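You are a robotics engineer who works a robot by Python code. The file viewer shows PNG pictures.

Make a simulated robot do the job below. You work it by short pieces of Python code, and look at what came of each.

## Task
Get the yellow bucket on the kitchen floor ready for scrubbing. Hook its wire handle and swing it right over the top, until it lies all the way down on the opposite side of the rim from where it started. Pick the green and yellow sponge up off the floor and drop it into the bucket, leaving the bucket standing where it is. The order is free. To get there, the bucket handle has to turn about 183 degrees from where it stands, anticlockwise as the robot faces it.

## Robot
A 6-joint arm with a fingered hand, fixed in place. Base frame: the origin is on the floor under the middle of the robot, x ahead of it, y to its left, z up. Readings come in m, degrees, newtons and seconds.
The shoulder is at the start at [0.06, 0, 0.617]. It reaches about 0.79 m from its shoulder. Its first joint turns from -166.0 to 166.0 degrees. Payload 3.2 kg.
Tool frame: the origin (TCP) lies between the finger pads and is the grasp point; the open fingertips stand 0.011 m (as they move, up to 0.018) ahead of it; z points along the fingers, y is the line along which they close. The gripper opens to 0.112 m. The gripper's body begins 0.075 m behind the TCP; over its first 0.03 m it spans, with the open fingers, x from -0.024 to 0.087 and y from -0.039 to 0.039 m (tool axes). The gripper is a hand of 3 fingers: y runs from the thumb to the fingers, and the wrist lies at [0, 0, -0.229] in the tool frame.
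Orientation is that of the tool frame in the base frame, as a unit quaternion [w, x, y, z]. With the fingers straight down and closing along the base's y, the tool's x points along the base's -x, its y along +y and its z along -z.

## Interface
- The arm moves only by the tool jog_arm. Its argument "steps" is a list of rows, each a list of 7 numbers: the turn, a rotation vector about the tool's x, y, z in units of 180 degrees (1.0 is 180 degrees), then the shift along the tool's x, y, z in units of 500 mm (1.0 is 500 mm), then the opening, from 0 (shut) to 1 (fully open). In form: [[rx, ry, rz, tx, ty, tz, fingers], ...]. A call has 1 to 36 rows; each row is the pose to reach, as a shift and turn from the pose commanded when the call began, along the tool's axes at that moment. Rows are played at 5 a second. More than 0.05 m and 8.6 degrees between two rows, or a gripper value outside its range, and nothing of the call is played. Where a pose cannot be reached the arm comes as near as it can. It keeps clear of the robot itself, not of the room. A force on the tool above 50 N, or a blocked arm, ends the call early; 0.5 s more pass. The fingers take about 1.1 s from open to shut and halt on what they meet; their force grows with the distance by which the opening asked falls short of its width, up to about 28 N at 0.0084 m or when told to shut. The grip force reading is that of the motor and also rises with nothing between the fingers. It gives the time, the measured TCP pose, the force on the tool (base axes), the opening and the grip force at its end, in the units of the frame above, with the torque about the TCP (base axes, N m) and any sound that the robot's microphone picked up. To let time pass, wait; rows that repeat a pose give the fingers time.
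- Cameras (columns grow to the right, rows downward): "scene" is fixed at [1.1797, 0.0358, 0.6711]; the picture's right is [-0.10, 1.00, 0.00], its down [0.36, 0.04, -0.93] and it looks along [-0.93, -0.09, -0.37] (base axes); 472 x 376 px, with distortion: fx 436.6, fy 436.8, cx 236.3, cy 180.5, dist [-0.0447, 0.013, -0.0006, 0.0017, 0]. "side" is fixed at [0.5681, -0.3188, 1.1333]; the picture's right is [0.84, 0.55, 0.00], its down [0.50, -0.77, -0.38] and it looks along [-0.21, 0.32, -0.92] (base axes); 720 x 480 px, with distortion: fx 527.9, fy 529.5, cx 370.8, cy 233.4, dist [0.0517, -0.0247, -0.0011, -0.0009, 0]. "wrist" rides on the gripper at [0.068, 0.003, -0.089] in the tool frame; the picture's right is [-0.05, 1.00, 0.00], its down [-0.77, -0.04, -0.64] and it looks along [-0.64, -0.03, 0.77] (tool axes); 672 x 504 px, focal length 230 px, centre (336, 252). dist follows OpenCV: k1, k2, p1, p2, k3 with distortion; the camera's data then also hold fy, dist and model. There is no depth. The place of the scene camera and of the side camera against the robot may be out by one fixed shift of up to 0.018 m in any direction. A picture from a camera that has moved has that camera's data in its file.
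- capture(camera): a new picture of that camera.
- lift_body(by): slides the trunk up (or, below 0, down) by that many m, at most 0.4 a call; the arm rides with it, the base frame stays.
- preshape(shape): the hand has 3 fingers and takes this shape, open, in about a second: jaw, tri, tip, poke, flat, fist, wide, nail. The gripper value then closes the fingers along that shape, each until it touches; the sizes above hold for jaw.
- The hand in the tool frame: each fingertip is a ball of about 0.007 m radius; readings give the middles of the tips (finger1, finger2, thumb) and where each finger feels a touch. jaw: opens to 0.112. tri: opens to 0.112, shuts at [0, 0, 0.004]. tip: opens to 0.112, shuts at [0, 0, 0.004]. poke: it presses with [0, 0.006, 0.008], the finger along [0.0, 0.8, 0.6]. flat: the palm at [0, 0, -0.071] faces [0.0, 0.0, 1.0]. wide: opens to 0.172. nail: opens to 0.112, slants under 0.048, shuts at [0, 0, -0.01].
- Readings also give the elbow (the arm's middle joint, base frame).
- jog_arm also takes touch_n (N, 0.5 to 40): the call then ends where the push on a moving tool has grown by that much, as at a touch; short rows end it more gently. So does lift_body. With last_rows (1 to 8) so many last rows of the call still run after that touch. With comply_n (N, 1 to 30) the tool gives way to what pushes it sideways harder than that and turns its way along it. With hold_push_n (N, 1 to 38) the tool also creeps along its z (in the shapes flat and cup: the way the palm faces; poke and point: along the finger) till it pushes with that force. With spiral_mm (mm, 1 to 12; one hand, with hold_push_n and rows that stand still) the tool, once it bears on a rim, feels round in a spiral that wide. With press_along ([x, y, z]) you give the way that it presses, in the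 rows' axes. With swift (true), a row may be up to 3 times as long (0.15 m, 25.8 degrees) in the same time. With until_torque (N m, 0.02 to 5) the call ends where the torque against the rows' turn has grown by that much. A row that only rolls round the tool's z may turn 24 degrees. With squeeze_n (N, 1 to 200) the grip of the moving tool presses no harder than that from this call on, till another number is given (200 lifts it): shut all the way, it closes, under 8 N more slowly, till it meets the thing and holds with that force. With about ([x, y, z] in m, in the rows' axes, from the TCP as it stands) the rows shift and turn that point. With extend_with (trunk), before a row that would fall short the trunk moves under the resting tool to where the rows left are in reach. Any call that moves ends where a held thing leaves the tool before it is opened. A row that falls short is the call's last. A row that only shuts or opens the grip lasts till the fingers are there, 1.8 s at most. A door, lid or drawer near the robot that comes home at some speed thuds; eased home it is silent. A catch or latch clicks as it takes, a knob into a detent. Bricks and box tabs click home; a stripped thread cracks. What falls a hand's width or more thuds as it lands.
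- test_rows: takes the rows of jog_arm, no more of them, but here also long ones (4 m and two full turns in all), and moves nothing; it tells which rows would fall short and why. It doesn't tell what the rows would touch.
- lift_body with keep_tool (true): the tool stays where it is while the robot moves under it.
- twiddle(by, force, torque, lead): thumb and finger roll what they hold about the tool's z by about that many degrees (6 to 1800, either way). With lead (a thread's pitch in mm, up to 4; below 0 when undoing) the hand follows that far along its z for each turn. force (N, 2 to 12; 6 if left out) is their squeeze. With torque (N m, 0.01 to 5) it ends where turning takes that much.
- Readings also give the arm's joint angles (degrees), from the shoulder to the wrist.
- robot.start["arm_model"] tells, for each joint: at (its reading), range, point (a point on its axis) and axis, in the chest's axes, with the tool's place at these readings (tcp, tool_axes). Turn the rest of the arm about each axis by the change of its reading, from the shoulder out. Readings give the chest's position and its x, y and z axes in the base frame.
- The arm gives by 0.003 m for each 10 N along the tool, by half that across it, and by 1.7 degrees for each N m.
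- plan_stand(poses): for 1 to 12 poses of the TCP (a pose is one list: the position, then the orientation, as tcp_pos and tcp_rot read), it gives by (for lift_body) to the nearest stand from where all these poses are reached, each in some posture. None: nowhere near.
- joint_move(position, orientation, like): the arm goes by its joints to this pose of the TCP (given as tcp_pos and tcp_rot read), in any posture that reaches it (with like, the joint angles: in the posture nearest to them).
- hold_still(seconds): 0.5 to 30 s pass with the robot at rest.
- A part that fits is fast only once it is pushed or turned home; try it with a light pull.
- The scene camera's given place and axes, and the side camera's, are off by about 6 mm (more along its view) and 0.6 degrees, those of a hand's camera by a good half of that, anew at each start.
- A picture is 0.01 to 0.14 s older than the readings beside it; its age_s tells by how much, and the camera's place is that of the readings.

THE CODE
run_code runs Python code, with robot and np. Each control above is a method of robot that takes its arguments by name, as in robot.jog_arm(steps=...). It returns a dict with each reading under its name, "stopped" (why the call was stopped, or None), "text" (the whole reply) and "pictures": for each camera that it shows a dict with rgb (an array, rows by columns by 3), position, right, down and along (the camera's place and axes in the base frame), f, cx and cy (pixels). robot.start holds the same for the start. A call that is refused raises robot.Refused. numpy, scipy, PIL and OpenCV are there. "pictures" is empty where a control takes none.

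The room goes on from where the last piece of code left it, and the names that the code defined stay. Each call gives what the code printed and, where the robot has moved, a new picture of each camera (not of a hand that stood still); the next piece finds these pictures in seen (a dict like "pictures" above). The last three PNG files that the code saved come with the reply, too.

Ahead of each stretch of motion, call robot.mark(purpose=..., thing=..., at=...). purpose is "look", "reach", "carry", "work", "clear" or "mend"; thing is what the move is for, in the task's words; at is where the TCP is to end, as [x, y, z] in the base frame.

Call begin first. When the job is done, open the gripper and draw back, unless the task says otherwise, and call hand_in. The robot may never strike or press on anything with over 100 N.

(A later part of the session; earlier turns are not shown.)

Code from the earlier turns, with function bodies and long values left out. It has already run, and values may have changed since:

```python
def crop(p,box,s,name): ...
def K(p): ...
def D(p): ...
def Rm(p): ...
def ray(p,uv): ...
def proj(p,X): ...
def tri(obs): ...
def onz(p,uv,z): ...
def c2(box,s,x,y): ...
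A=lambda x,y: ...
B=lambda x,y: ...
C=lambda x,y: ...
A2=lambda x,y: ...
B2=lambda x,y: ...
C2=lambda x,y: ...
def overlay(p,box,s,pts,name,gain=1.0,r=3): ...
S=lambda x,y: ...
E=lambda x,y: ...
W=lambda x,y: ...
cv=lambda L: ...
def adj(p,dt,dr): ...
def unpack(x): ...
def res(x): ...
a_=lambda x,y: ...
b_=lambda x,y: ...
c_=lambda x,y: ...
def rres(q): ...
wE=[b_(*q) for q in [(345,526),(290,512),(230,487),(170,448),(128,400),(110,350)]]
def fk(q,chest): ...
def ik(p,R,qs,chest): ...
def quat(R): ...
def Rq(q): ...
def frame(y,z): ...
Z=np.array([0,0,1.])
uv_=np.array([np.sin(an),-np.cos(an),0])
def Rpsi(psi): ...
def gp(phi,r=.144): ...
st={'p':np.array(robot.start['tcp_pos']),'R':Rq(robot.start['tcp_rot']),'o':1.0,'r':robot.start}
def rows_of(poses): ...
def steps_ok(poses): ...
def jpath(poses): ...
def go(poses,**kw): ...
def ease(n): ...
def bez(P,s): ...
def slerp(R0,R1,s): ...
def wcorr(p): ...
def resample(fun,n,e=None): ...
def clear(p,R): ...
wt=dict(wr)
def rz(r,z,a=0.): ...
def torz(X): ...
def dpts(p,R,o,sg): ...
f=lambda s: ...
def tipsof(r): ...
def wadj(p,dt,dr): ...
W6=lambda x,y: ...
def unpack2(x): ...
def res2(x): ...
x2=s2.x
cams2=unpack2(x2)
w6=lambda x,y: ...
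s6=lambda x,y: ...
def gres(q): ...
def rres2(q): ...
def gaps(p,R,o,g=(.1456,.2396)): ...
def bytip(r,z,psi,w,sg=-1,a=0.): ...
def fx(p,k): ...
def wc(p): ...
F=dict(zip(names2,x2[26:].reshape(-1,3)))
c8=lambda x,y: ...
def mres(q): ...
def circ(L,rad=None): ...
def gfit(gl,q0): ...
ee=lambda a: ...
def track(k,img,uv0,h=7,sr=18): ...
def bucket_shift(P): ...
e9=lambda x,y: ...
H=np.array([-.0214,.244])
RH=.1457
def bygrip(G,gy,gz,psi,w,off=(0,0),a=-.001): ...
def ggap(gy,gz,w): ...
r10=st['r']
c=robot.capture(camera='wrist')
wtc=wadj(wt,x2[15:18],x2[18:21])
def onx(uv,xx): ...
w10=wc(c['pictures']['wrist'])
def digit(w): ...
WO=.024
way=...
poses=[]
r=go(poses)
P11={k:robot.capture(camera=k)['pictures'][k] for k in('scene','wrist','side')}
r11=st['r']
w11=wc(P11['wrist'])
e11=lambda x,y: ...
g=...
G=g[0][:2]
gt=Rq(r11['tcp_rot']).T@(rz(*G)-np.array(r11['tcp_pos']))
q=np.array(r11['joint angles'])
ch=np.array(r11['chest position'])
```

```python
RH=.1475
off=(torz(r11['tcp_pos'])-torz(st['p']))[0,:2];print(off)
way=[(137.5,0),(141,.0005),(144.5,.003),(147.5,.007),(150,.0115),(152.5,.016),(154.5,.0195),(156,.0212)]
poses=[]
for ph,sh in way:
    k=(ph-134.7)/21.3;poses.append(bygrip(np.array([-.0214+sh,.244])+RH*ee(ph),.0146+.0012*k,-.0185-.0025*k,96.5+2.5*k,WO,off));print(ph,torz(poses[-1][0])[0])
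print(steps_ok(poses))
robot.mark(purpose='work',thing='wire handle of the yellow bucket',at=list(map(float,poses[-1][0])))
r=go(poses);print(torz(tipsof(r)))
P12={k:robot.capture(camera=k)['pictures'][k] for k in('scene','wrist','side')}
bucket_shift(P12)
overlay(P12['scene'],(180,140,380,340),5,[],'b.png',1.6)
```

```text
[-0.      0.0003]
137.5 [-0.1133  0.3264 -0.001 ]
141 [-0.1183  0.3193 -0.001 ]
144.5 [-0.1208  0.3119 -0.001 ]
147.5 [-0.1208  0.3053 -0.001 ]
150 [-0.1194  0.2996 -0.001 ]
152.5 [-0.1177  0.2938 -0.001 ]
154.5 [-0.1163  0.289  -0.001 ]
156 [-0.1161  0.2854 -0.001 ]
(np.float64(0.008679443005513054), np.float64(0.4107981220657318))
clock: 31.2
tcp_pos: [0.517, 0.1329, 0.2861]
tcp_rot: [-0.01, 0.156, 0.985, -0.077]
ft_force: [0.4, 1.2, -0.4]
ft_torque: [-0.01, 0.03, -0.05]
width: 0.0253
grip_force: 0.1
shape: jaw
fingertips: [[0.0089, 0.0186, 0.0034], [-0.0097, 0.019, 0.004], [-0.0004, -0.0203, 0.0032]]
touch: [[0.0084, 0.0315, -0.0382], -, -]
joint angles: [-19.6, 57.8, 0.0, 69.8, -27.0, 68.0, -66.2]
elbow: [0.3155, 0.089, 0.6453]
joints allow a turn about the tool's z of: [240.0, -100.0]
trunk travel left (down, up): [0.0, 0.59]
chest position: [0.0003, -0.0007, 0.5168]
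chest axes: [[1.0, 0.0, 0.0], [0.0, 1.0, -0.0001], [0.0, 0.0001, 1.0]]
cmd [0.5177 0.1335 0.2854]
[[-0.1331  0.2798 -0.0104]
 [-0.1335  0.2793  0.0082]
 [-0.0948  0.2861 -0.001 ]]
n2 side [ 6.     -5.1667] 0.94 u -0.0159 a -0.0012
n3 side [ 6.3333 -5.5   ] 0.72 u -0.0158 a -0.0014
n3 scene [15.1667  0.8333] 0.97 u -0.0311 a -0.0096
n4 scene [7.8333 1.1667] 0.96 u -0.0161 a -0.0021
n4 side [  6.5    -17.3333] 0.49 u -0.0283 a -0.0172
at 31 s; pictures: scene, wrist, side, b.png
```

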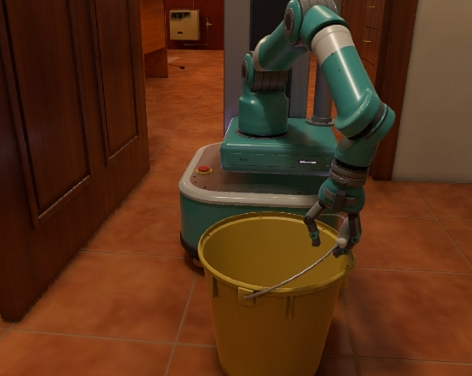

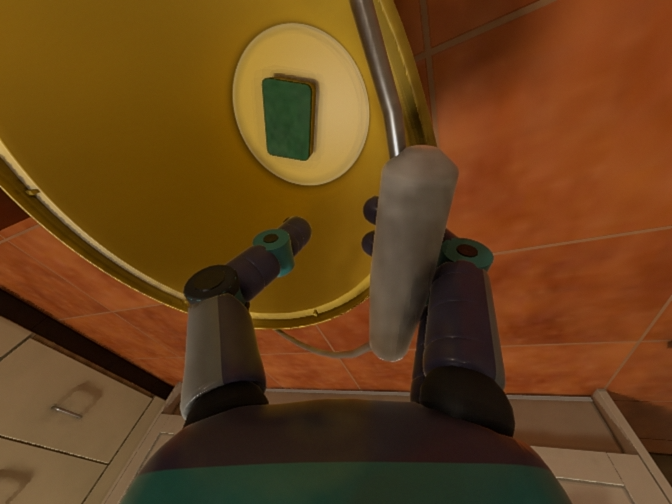

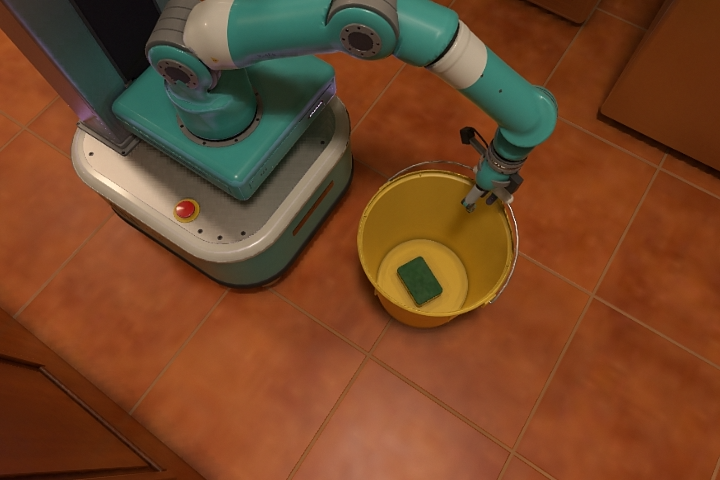

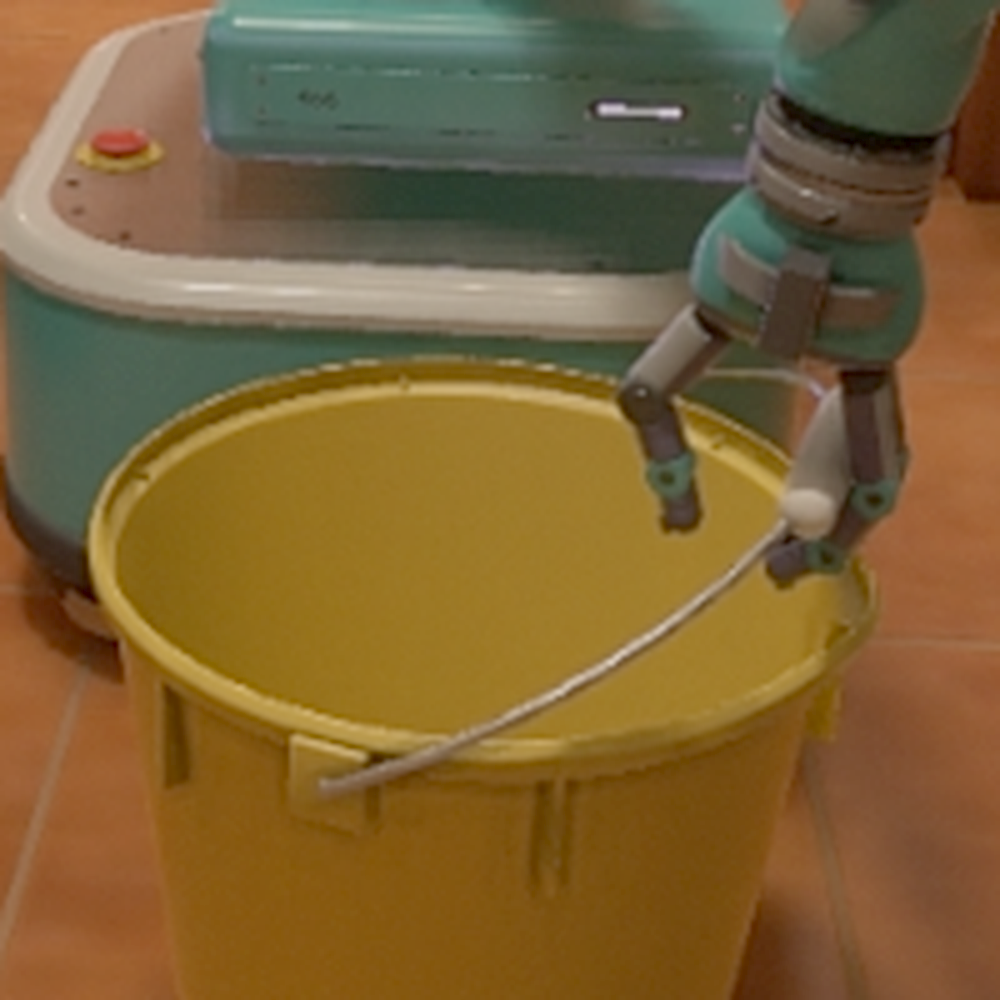

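```python
r12=st['r']
sp_out=[a_(*q) for q in [(670,110),(740,143),(770,160),(790,175),(805,190),(820,212),(835,243),(850,280)]]
print(torz([onz(cams2['side'],uv,.260) for uv in sp_out]))
print('scene tip',torz([onz(cams2['scene'],b_(*q),.260) for q in[(908,345),(900,315),(900,372)]]))
print('tri',torz(tri([(cams2['side'],a_(800,185)),(cams2['scene'],b_(908,345))])[0]))
def rest(p,R,o,h):
    X=dpts(p,R,o,1)
    for ph in np.arange(140,181.6,.1):
        if np.linalg.norm(X-(np.array([h,.244])+.1465*ee(ph)),axis=1).min()<.0145: return round(ph,1)
    return 181.5
def spoutgap(p,R,o,h):
    rim=np.array([[-.1435+h,.260],[-.1435+h,.256],[-.136+h,.258],[-.131+h,.245],[-.128+h,.22]])
    return [round(1000*(np.linalg.norm(dpts(p,R,o,s)[:,None]-rim[None],axis=2).min()-.011),1) for s in(-1,1)]
print('now',rest(st['p'],st['R'],WO/.112,-.016))
p0,Ra=st['p'].copy(),st['R'].copy()
poses=[(p0+uv_*d-Z*dz,Ra,WO/.112) for d,dz in[(.005,.0005),(.0115,.001),(.016,.0015),(.0168,.0015)]]
poses+=[bytip(r_,z_,ps_,w_,sg=1,a=-.001) for r_,z_,ps_,w_ in[(-.119,.2785,100.5,WO),(-.125,.279,102.5,.028),(-.132,.2795,105,.032),(-.138,.2795,107,.036),(-.142,.279,108,.036)]]
for q in poses: print(torz(q[0])[0],dpts(*q,1)[0],rest(*q,0),spoutgap(*q,0))
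print(steps_ok(poses),jpath(poses)[-1])
```

```text
[[-0.132   0.26   -0.0541]
 [-0.143   0.26   -0.0278]
 [-0.1468  0.26   -0.0158]
 [-0.1483  0.26   -0.0068]
 [-0.1484  0.26    0.0011]
 [-0.1465  0.26    0.011 ]
 [-0.1421  0.26    0.0234]
 [-0.1362  0.26    0.0374]]
scene tip [[-0.1475  0.26   -0.0099]
 [-0.1412  0.26   -0.029 ]
 [-0.1481  0.26    0.0087]]
tri [[-0.1475  0.2643 -0.0012]]
now 150.5
[-0.1111  0.2849 -0.001 ] [-0.1297  0.2779] 154.4 [np.float64(40.8), np.float64(9.9)]
[-0.1046  0.2844 -0.001 ] [-0.1232  0.2774] 152.3 [np.float64(46.3), np.float64(12.3)]
[-0.1001  0.2839 -0.001 ] [-0.1187  0.2769] 150.9 [np.float64(50.2), np.float64(14.6)]
[-0.0993  0.2839 -0.001 ] [-0.1179  0.2769] 150.6 [np.float64(50.9), np.float64(15.2)]
[-0.1006  0.286  -0.001 ] [-0.119   0.2785] 151.0 [np.float64(50.9), np.float64(15.6)]
[-0.1049  0.2876 -0.001 ] [-0.125  0.279] 153.0 [np.float64(50.0), np.float64(12.7)]
[-0.1103  0.2894 -0.001 ] [-0.132   0.2795] 155.4 [np.float64(48.8), np.float64(10.9)]
[-0.1148  0.2908 -0.001 ] [-0.138   0.2795] 157.6 [np.float64(48.3), np.float64(9.3)]
[-0.119   0.2907 -0.001 ] [-0.142  0.279] 159.2 [np.float64(45.2), np.float64(8.1)]
(np.float64(0.006519202405202621), np.float64(2.5000000000000084)) [-23.  64.   0.  57. -39.  85. -67.   0.]
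at 31 s; pictures: none, as the robot has not moved
```

```python
robot.mark(purpose='mend',thing='yellow bucket',at=list(map(float,poses[3][0])))
r=go(poses[:4]);print(torz(tipsof(r)))
P13={k:robot.capture(camera=k)['pictures'][k] for k in('scene','side')}
feats=[('n2','side',a_(422,98)),('n3','side',a_(140,312)),('n4','scene',b_(180,215)),('pivF','scene',b_(378,500))]
bucket_shift(P13)
d=onz(cams2['side'],np.array(feats[0][2])+track('side',P13['side']['rgb'],feats[0][2])[0],F['n2'][2])-onz(cams2['side'],feats[0][2],F['n2'][2])
if abs(d@uv_)<.005 and not r['stopped']:
    robot.mark(purpose='work',thing='wire handle of the yellow bucket',at=list(map(float,poses[-1][0])))
    r=go(poses[4:]);print(torz(tipsof(r)))
    P13={k:robot.capture(camera=k)['pictures'][k] for k in('scene','wrist','side')}
    bucket_shift(P13)
overlay(P13['scene'],(180,140,380,340),5,[],'b.png',1.6)
```

```text
clock: 32.2
tcp_pos: [0.5127, 0.118, 0.2857]
tcp_rot: [-0.01, 0.157, 0.985, -0.075]
ft_force: [0.1, -0.6, 0.9]
ft_torque: [-0.02, 0.01, 0.0]
width: 0.0255
grip_force: 0.0
shape: jaw
fingertips: [[0.0089, 0.0186, 0.0034], [-0.0097, 0.019, 0.004], [-0.0004, -0.0203, 0.0032]]
touch: [[0.0088, 0.0309, -0.0378], [-0.0082, 0.0322, -0.0379], -]
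joint angles: [-18.0, 56.0, 0.0, 74.0, -26.4, 64.8, -66.2]
elbow: [0.3103, 0.0818, 0.6519]
joints allow a turn about the tool's z of: [240.0, -100.0]
trunk travel left (down, up): [0.0, 0.59]
chest position: [0.0003, -0.0007, 0.5168]
chest axes: [[1.0, 0.0, 0.0], [0.0, 1.0, -0.0001], [0.0, 0.0001, 1.0]]
cmd [0.5125 0.1175 0.2839]
[[-0.1177  0.2795 -0.0098]
 [-0.118   0.2789  0.0088]
 [-0.0793  0.2856 -0.0005]]
n2 side [-0.6667  0.    ] 0.96 u 0.0010 a -0.0008
n3 side [-1.      0.1667] 0.72 u 0.0016 a -0.0009
n4 scene [-0.3333 -0.1667] 0.95 u 0.0009 a -0.0003
pivF scene [ 0.1667 -0.3333] 0.85 u 0.0001 a -0.0009
clock: 33.5
tcp_pos: [0.5182, 0.1344, 0.2926]
tcp_rot: [-0.025, 0.155, 0.975, -0.154]
ft_force: [-0.2, -0.2, -0.8]
ft_torque: [0.01, 0.0, -0.02]
width: 0.0364
grip_force: 0.0
shape: jaw
fingertips: [[0.0105, 0.0254, 0.0048], [-0.0111, 0.0252, 0.0034], [0.0002, -0.0256, 0.0029]]
joint angles: [-22.7, 63.7, 0.0, 57.9, -38.6, 84.2, -67.4]
elbow: [0.3176, 0.1071, 0.6173]
joints allow a turn about the tool's z of: [240.0, -100.0]
trunk travel left (down, up): [0.0, 0.59]
chest position: [0.0003, -0.0006, 0.5168]
chest axes: [[1.0, 0.0, -0.0001], [0.0, 1.0, -0.0002], [0.0001, 0.0002, 1.0]]
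cmd [0.5186 0.1363 0.2907]
[[-0.1398  0.2802 -0.0113]
 [-0.14    0.2816  0.0103]
 [-0.0919  0.2977 -0.001 ]]
n2 side [-0.8333  0.1667] 0.91 u 0.0014 a -0.0007
n3 side [-1.      0.3333] 0.71 u 0.0018 a -0.0006
n4 scene [-0.5    -0.1667] 0.94 u 0.0012 a -0.0002
pivF scene [ 0.1667 -0.3333] 0.79 u 0.0001 a -0.0009
at 34 s; pictures: scene, wrist, side, b.png
```

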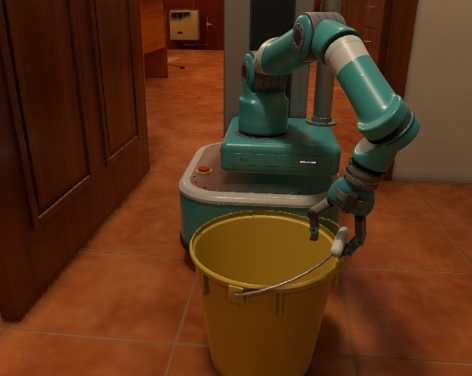

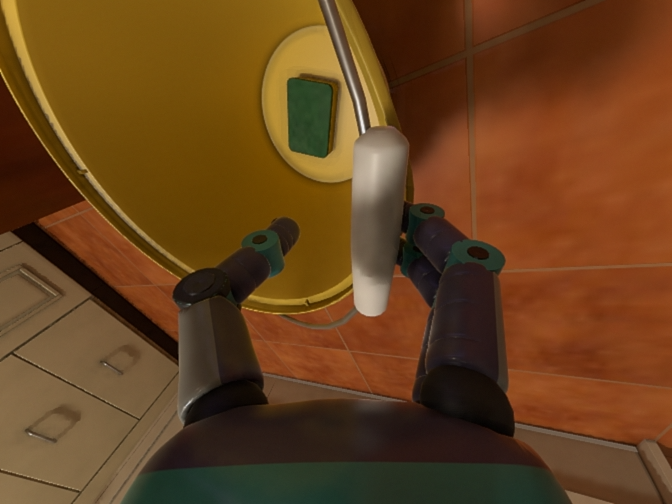

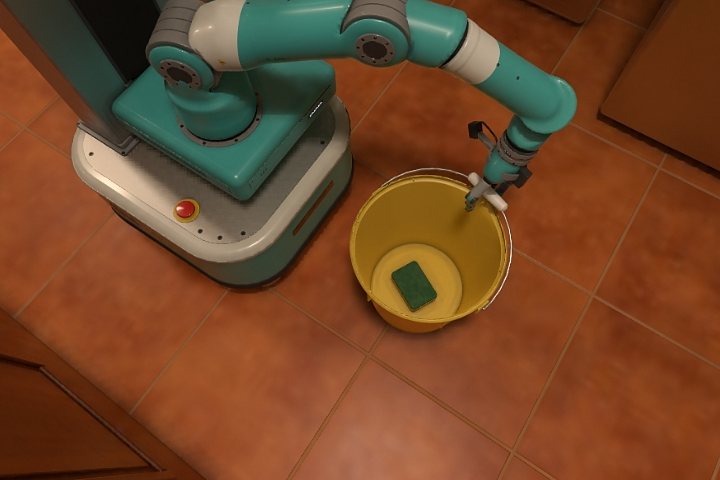

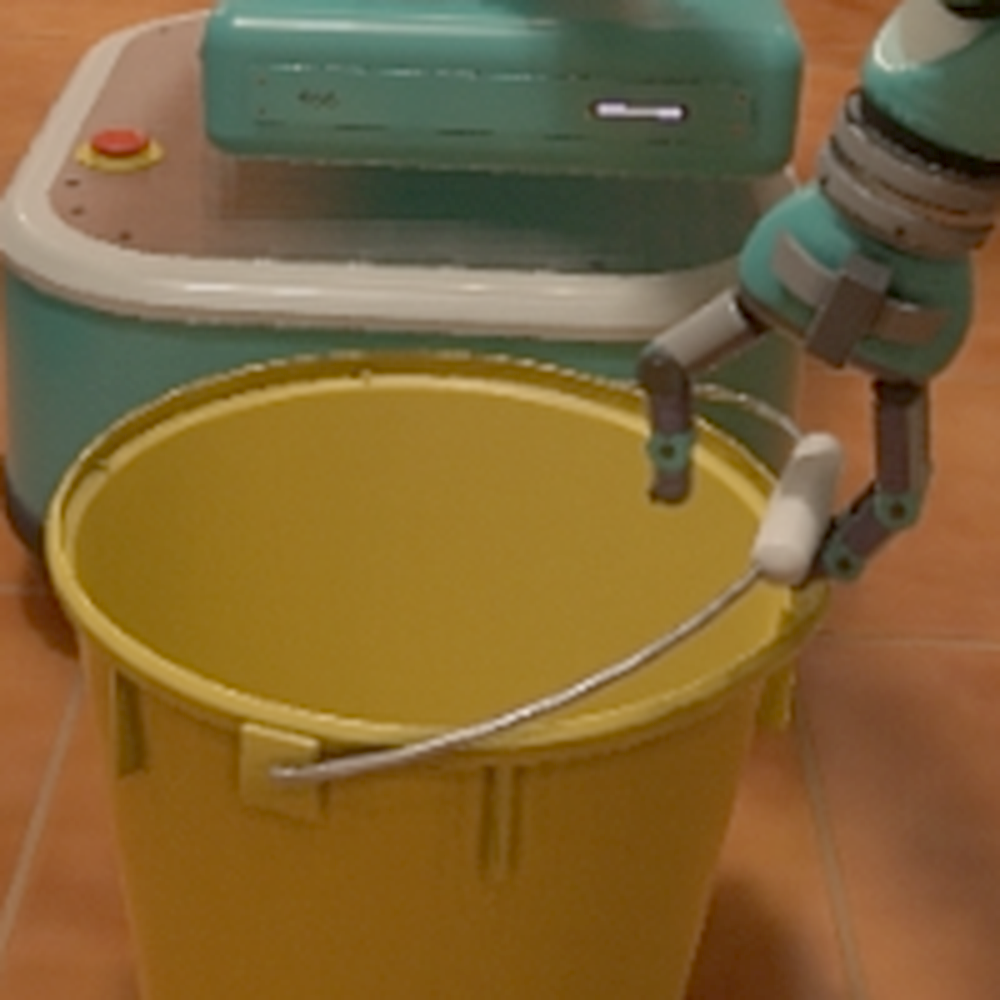

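```python
r13=st['r'];w13=wc(P13['wrist']);e13=lambda x,y:c2((180,140),5,x,y)
g=gfit([(w13,u) for u in[(353,152),(351,230),(354,302),(409,150),(401,230),(389,304)]]+[(cams2['scene'],e13(*q)) for q in[(755,545),(797,445),(808,570),(841,460)]],[-.135,.295,0]);print(g)
G=g[0][:2];H=np.array([.001,.244]);print('radius',np.linalg.norm(G-H),'phi',np.degrees(np.arctan2(*(G-H)[::-1])))
spl=np.array([rz(r_+.001,.26,a_0) for r_,a_0 in[(-.132,-.0541),(-.143,-.0278),(-.1468,-.0158),(-.1483,-.0068),(-.1484,.0011),(-.1465,.011),(-.1421,.0234),(-.1362,.0374)]])
M=np.r_[tipsof(r13),spl]
overlay(fx(P13,'scene'),(295,205,375,285),12,M,'b.png',1.8)
overlay(w13,(250,60,520,340),4,M,'c.png',1.8)
off=(torz(r13['tcp_pos'])-torz(st['p']))[0,:2];print(off)
```

```text
(array([-0.1368,  0.3044, -0.0155]), array([-0.8,  0.3, -0.5, -0.4,  0.6,  0. ,  0.5,  0.3, -0.3, -1.4]))
radius 0.15045114275390165 phi 156.32154495717342
[0.0019 0.0019]
at 34 s; pictures: b.png, c.png
```

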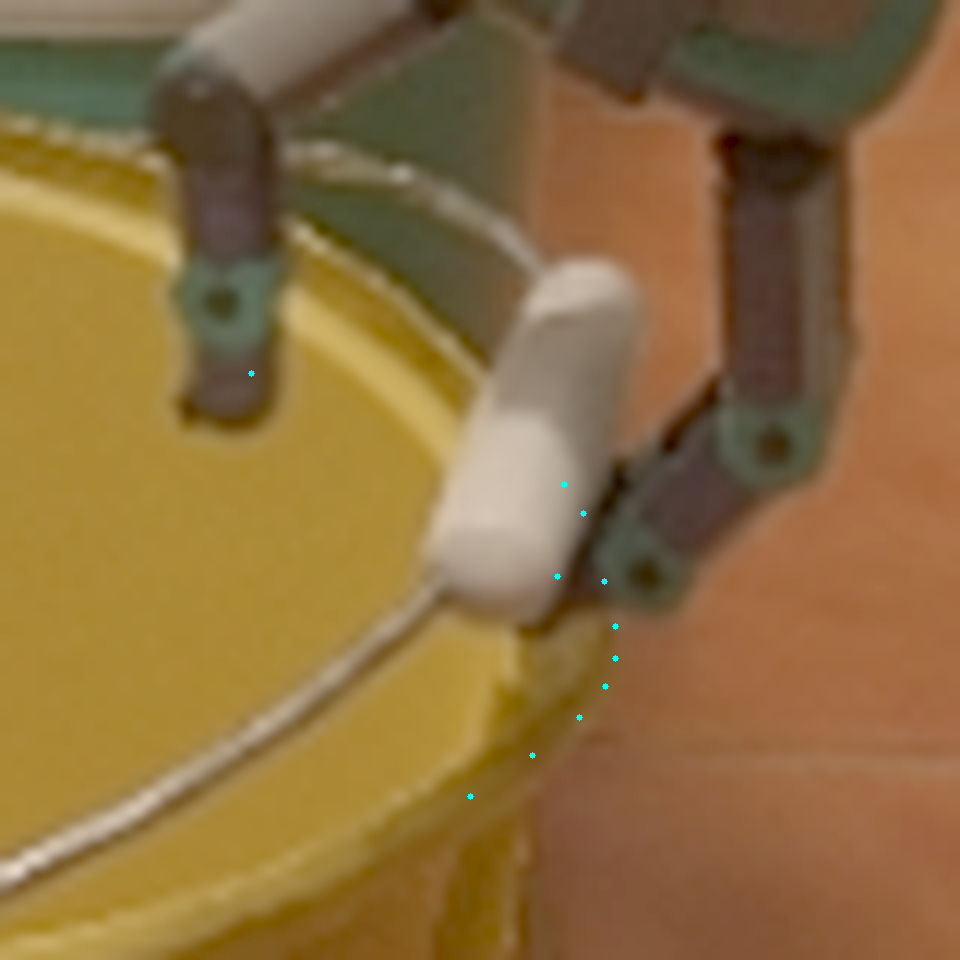

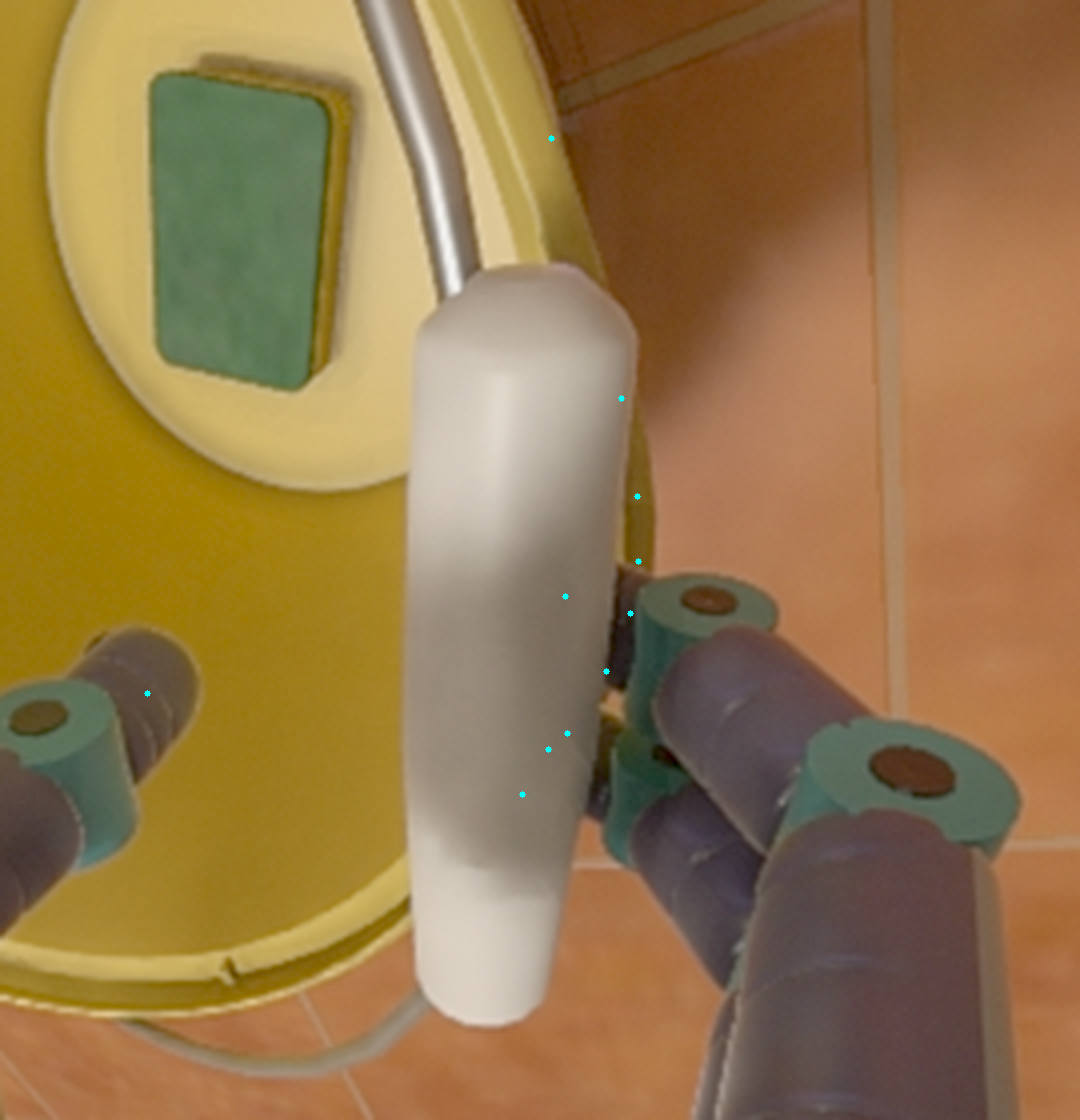

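```python
poses=[bytip(-r_-off[0],z_-.001,ps_,.036,sg=1,a=-.001) for r_,z_,ps_ in[(.148,.279,108.5),(.154,.274,109),(.1575,.266,109),(.158,.256,109),(.158,.246,109),(.158,.236,109),(.158,.228,109),(.159,.222,109)]]
for q in poses: print(dpts(*q,1)[0],dpts(*q,-1)[0],rest(*q,-.002),spoutgap(*q,-.003))
print(jpath(poses)[-1]);tr=robot.test_rows(steps=rows_of(poses));print(tr['text'])
assert 'every row is in reach' in tr['text']
robot.mark(purpose='work',thing='wire handle of the yellow bucket',at=list(map(float,poses[-1][0])))
r=go(poses,touch_n=3);print(torz(tipsof(r)))
P14={k:robot.capture(camera=k)['pictures'][k] for k in('scene','wrist','side')}
bucket_shift(P14)
overlay(P14['scene'],(180,140,380,340),5,[],'b.png',1.6)
```

```text
[-0.1499  0.278 ] [-0.1015  0.2942] 161.7 [np.float64(41.1), np.float64(7.3)]
[-0.1559  0.273 ] [-0.1077  0.2896] 165.4 [np.float64(33.5), np.float64(5.0)]
[-0.1594  0.265 ] [-0.1112  0.2816] 169.6 [np.float64(25.5), np.float64(2.8)]
[-0.1599  0.255 ] [-0.1117  0.2716] 172.9 [np.float64(19.5), np.float64(2.4)]
[-0.1599  0.245 ] [-0.1117  0.2616] 176.3 [np.float64(16.6), np.float64(6.3)]
[-0.1599  0.235 ] [-0.1117  0.2516] 180.1 [np.float64(12.3), np.float64(12.6)]
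[-0.1599  0.227 ] [-0.1117  0.2436] 181.5 [np.float64(11.4), np.float64(17.7)]
[-0.1609  0.221 ] [-0.1127  0.2376] 181.5 [np.float64(10.5), np.float64(18.9)]
[-25.  76.   0.  44. -40.  87. -66.   0.]
every row is in reach
fingertips at the last pose, as now bent (base frame): [[0.522, 0.177, 0.222], [0.541, 0.171, 0.223], [0.516, 0.129, 0.24]]
clock: 36.8
tcp_pos: [0.5242, 0.1544, 0.2356]
tcp_rot: [-0.027, 0.156, 0.974, -0.162]
ft_force: [-0.4, 0.6, -0.1]
ft_torque: [0.0, -0.02, 0.02]
width: 0.0358
grip_force: 0.1
shape: jaw
fingertips: [[0.01, 0.0242, 0.0052], [-0.0103, 0.0241, 0.005], [0.0002, -0.0256, 0.0029]]
joint angles: [-24.7, 75.6, 0.0, 45.5, -39.4, 86.2, -66.3]
elbow: [0.3294, 0.1261, 0.5559]
joints allow a turn about the tool's z of: [230.0, -100.0]
trunk travel left (down, up): [0.0, 0.59]
chest position: [0.0003, -0.0007, 0.5168]
chest axes: [[1.0, -0.0001, 0.0], [0.0001, 1.0, -0.0001], [0.0, 0.0001, 1.0]]
cmd [0.5245 0.1544 0.2331]
[[-0.1592  0.2229 -0.0113]
 [-0.1591  0.223   0.009 ]
 [-0.1128  0.2412 -0.0015]]
n2 side [-1.5     0.3333] 0.93 u 0.0027 a -0.0012
n3 side [-1.8333  1.1667] 0.69 u 0.0040 a -0.0003
n4 scene [-1.     -0.3333] 0.95 u 0.0024 a -0.0004
pivF scene [-0.5 -1. ] 0.67 u 0.0018 a -0.0022
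at 37 s; pictures: scene, wrist, side, b.png
```

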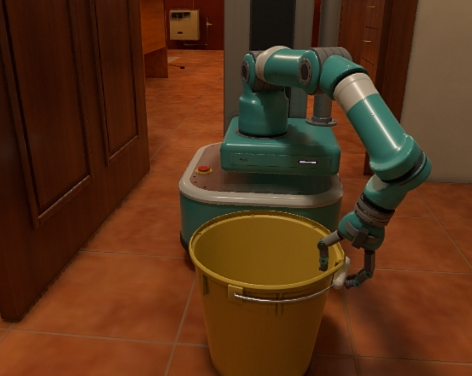

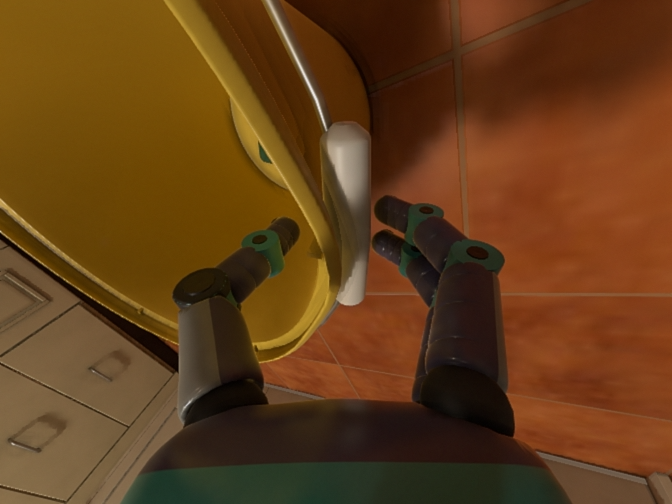

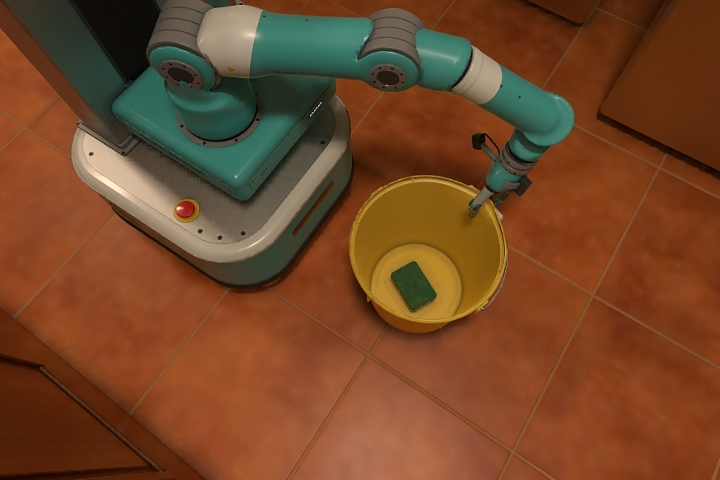

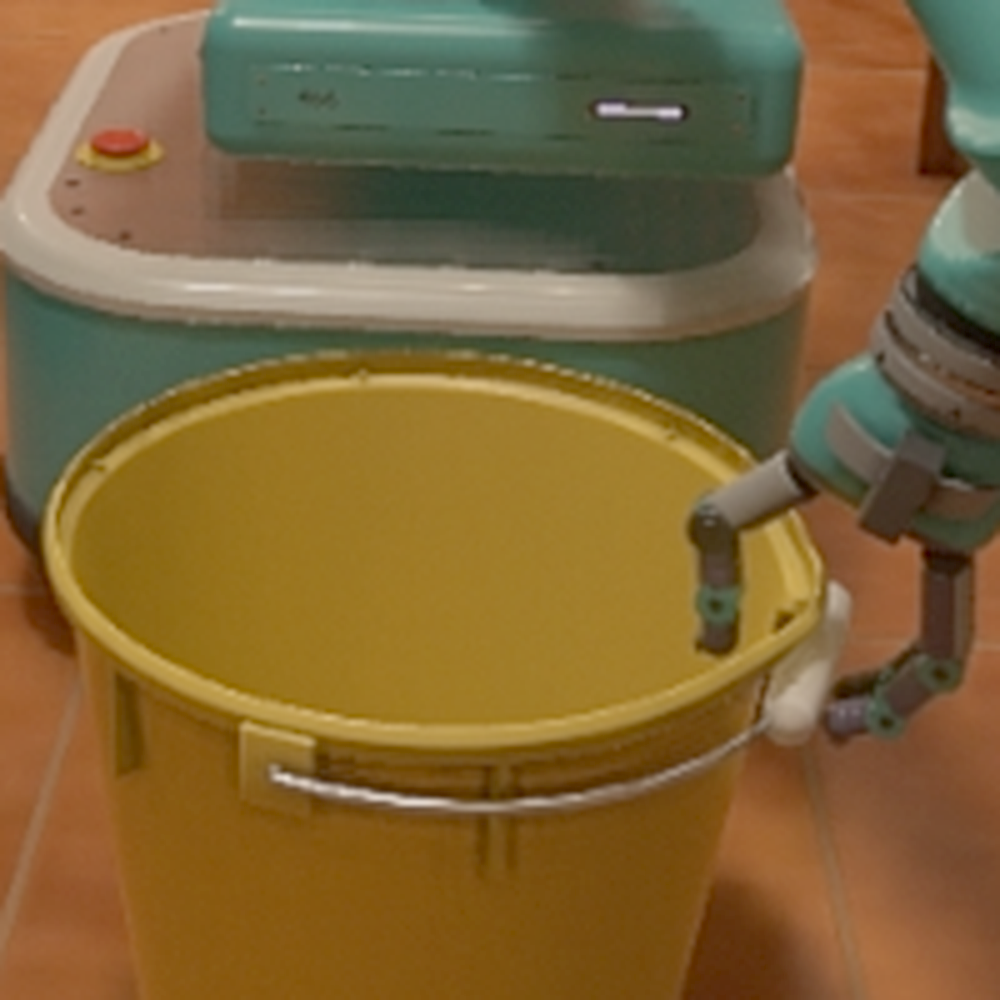

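```python
r14=st['r'];w14=wc(P14['wrist'])
g=gfit([(w14,u) for u in[(371,145),(370,220),(365,295)]]+[(cams2['scene'],e13(*q)) for q in[(768,705),(813,730),(850,612),(832,672)]],[-.145,.24,0]);print(g)
G=g[0][:2];H=np.array([.0025,.244]);phi=np.degrees(np.arctan2(*(G-H)[::-1]))%360;print('radius',np.linalg.norm(G-H),'phi',phi)
c0_=torz(st['p'])[0]
poses=[(rz(c0_[0]+dr,c0_[1]+dz,-.001),Rpsi(ps_),w_/.112) for dr,dz,ps_,w_ in[(-.003,0,109,.054),(-.005,.004,108.5,.072),(-.006,.018,107.5,.088),(-.006,.043,106,.102),(-.005,.076,104,.112),(-.002,.112,101,.112),(.002,.145,98,.112),(.006,.170,96,.112),(.008,.182,95,.112)]]
for q in poses: print(gaps(*q,g=G))
print(steps_ok(poses))
if 179<phi<186:
    robot.mark(purpose='clear',thing='wire handle of the yellow bucket',at=list(map(float,poses[-1][0])))
    r=go(poses)
    P15={k:robot.capture(camera=k)['pictures'][k] for k in('scene','wrist','side')}
    bucket_shift(P15)
    overlay(P15['scene'],(165,190,365,376),5,[],'b.png',1.6)
```

```text
(array([-0.1388,  0.2113, -0.0113]), array([-0.3,  0.8, -0.4, -0.2, -0.1, -0.3, -0. ]))
radius 0.14505189058635495 phi 193.00990429250447
[11.3 27.1 34.9 18.2]
[17.7 36.4 41.6 29. ]
[27.9 52.4 43.2 41. ]
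[47.2 77.  44.3 59.2]
[ 72.3 107.8  55.8  85.8]
[100.4 138.8  79.1 117.4]
[128.3 167.9 107.8 149.1]
[150.5 190.7 131.2 173.6]
[161.3 201.7 142.9 185.6]
(np.float64(0.03612478373637686), np.float64(3.000000000000004))
at 37 s; pictures: none, as the robot has not moved
```

```python
def wire(ph,h,R_=.145,n=400):
    t=np.linspace(0,np.pi,n);e=ee(ph);return np.array([rz(h+R_*np.sin(s)*e[0],.244+R_*np.sin(s)*e[1],.1445*np.cos(s)) for s in t])
def wfit(obs,h,p0):
    def f(q):
        X=wire(q[0],h,n=1500);out=[]
        for p,uv in obs:
            o,d=ray(p,uv);Y=X-o;out.append(1000*np.linalg.norm(Y-np.outer(Y@d,d),axis=1).min())
        return np.array(out)
    A_=np.arange(p0-12,p0+12,.25);c=[np.sum(f([a])**2) for a in A_];a=A_[int(np.argmin(c))];return a,np.round(f([a]),1)
ob=[(cams2['scene'],e13(*q)) for q in[(350,793),(420,804),(490,808),(560,803),(630,787),(700,760),(760,727)]]
print('end, scene',wfit(ob,.0025,182))
print('end, wrist',wfit([(w14,u) for u in[(273,8),(290,40),(305,70),(317,95),(326,122)]],.0025,182))
print('start, scene',wfit([(cams2['scene'],u) for u in wE[1:]],0,-2))
overlay(fx(P14,'scene'),(215,235,375,325),7,np.r_[wire(181.5,.0025,n=40),[rz(-.1435,.240,a) for a in(-.04,-.02,0,.02,.04)]],'b.png',1.7)
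overlay(w14,(220,0,520,380),3,np.r_[wire(181.5,.0025,n=60),[rz(-.1435,.240,a) for a in(-.04,-.02,0,.02,.04)]],'c.png',1.7)
```

```text
end, scene (np.float64(182.75), array([0.6, 0.1, 0.6, 0.6, 0.2, 0.7, 0.6]))
end, wrist (np.float64(186.25), array([0.3, 0. , 0.1, 0.2, 0.4]))
start, scene (np.float64(-3.5), array([0.3, 0.1, 0.2, 0.1, 0.9]))
at 37 s; pictures: b.png, c.png
```

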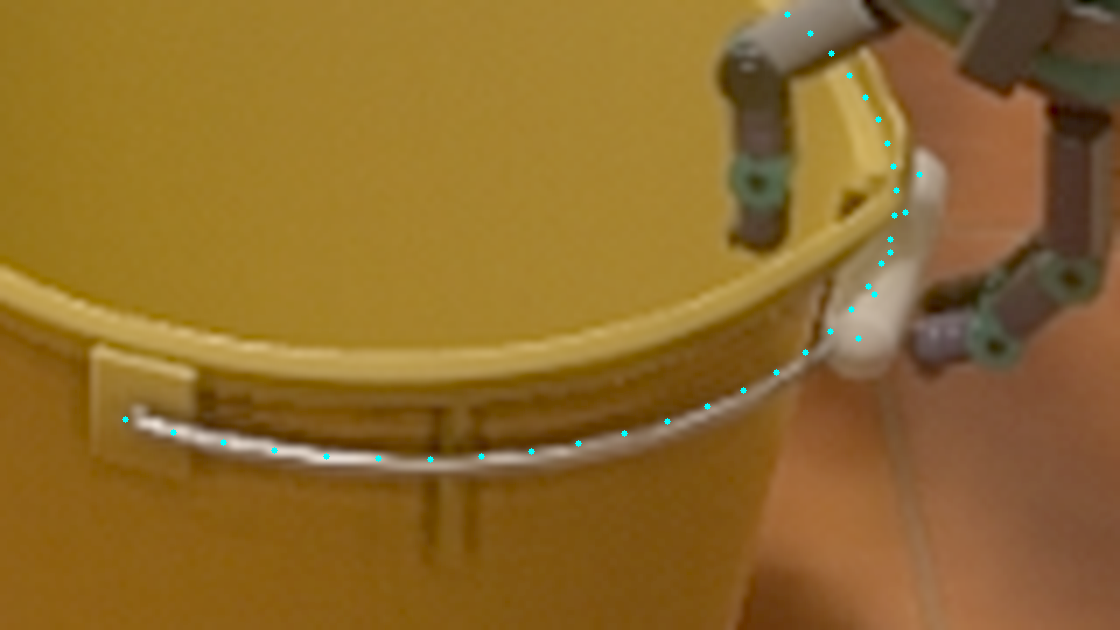

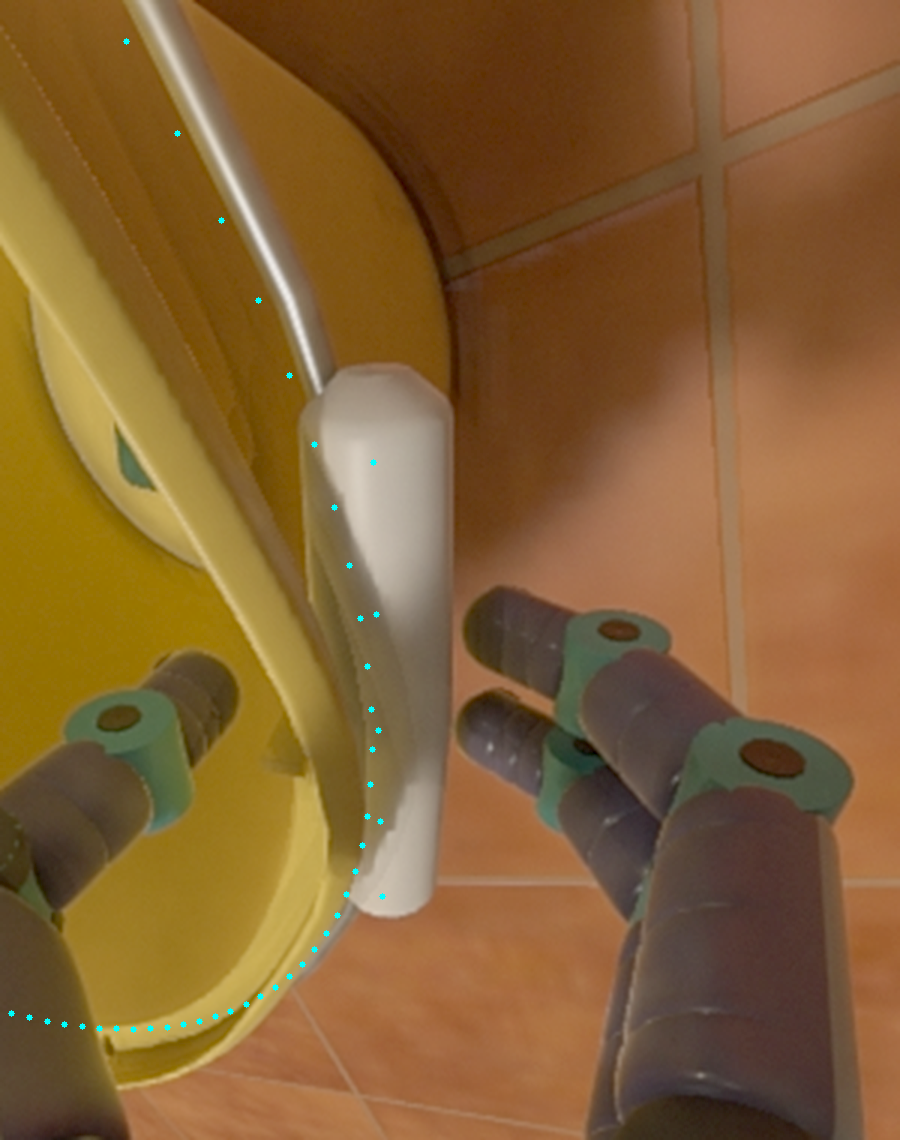

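```python
G=np.array([-.1455,.238])
for q in poses: print(gaps(*q,g=G))
assert min(gaps(*q,g=G).min() for q in poses)>5
robot.mark(purpose='clear',thing='wire handle of the yellow bucket',at=list(map(float,poses[-1][0])))
r=go(poses)
P15={k:robot.capture(camera=k)['pictures'][k] for k in('scene','wrist','side')}
bucket_shift(P15)
overlay(fx(P15,'scene'),(165,190,365,376),5,wire(182.75,.0025,n=24),'b.png',1.6,r=2)
```

```text
[11.3 22.4 34.9 17.4]
[17.7 29.9 41.6 25.9]
[27.9 41.4 43.2 30.9]
[47.2 61.4 44.3 40.7]
[72.3 89.1 55.8 62. ]
[100.4 118.1  79.1  91. ]
[128.3 146.2 107.8 121.8]
[150.5 168.6 131.2 146.1]
[161.3 179.3 142.9 158.2]
clock: 39.0
tcp_pos: [0.5229, 0.1474, 0.4154]
tcp_rot: [-0.006, 0.155, 0.987, -0.041]
ft_force: [0.2, 0.4, 0.5]
ft_torque: [0.01, 0.02, 0.01]
width: 0.1119
grip_force: 0.0
shape: jaw
fingertips: [[0.01, 0.0632, 0.0043], [-0.0097, 0.063, 0.0037], [-0.0005, -0.0629, 0.0041]]
joint angles: [-19.4, 46.7, 0.0, 62.0, -29.9, 88.5, -77.5]
elbow: [0.2843, 0.0782, 0.697]
joints allow a turn about the tool's z of: [250.0, -90.0]
trunk travel left (down, up): [0.0, 0.59]
chest position: [0.0003, -0.0007, 0.5167]
chest axes: [[1.0, 0.0, 0.0], [0.0, 1.0, -0.0001], [0.0, 0.0001, 1.0]]
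cmd [0.522  0.1468 0.4151]
n2 side [-1.5     0.3333] 0.95 u 0.0027 a -0.0012
n3 side [-1.8333  1.1667] 0.69 u 0.0040 a -0.0003
n4 scene [-1.     -0.3333] 0.95 u 0.0024 a -0.0004
pivF scene [-0.6667 -1.    ] 0.66 u 0.0020 a -0.0020
at 39 s; pictures: scene, wrist, side, b.png
```

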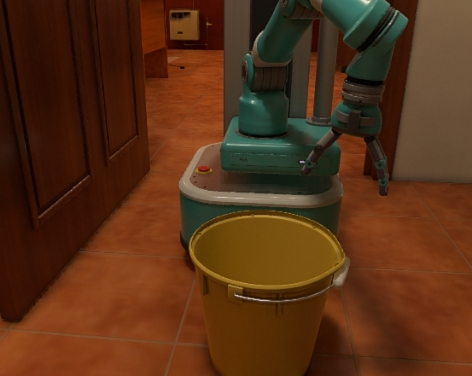

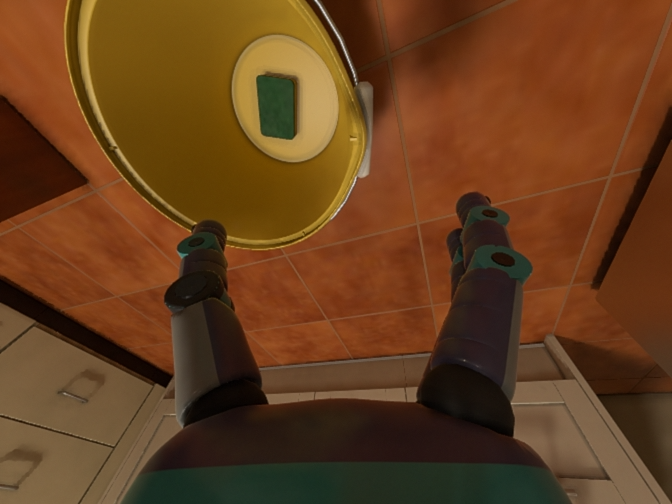

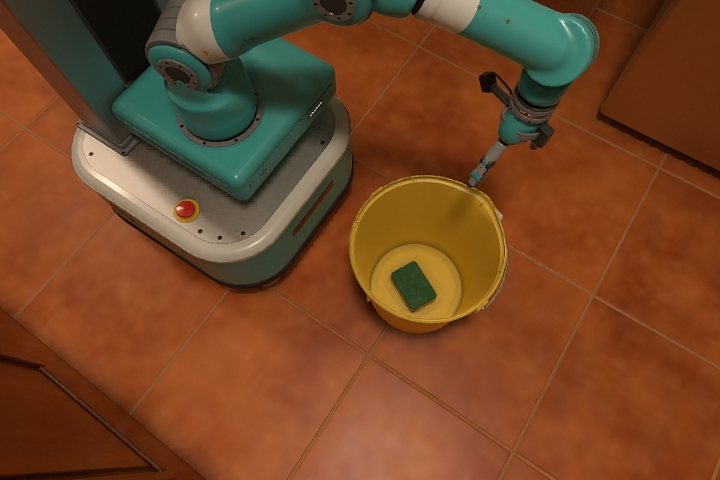

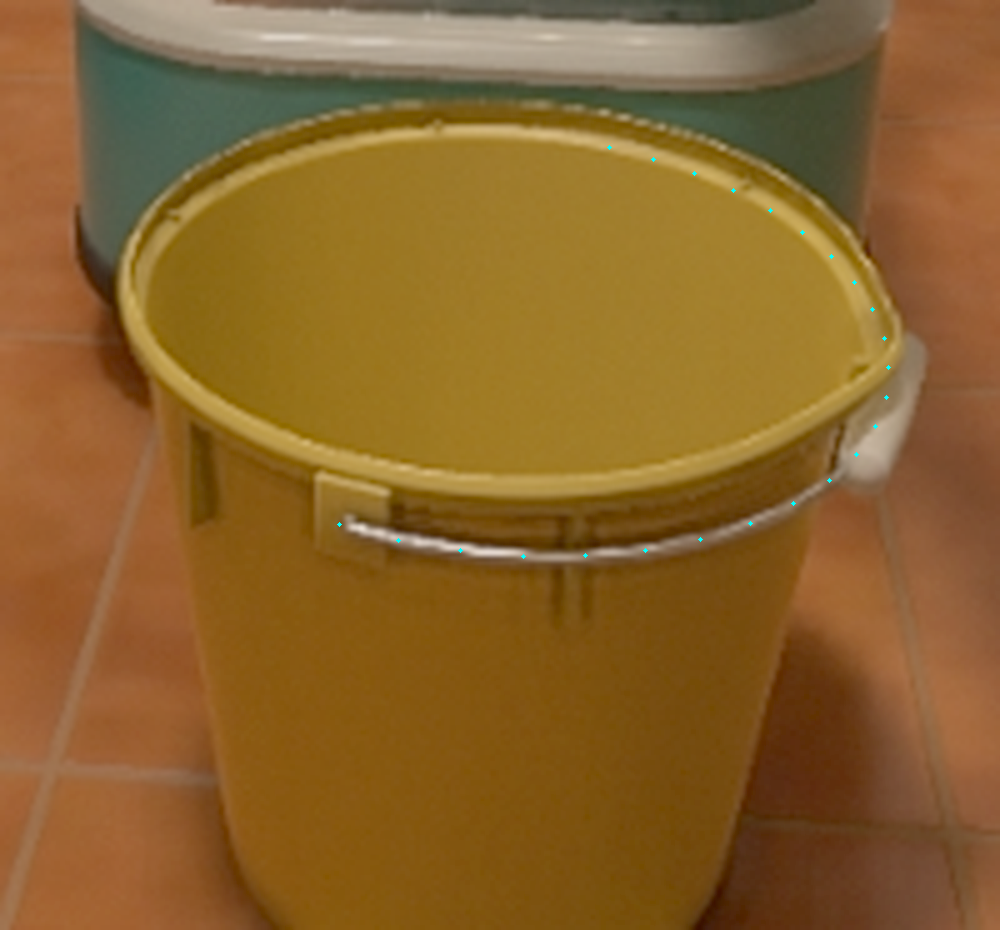

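Request:
hand_in()

```text
Handed in.
```

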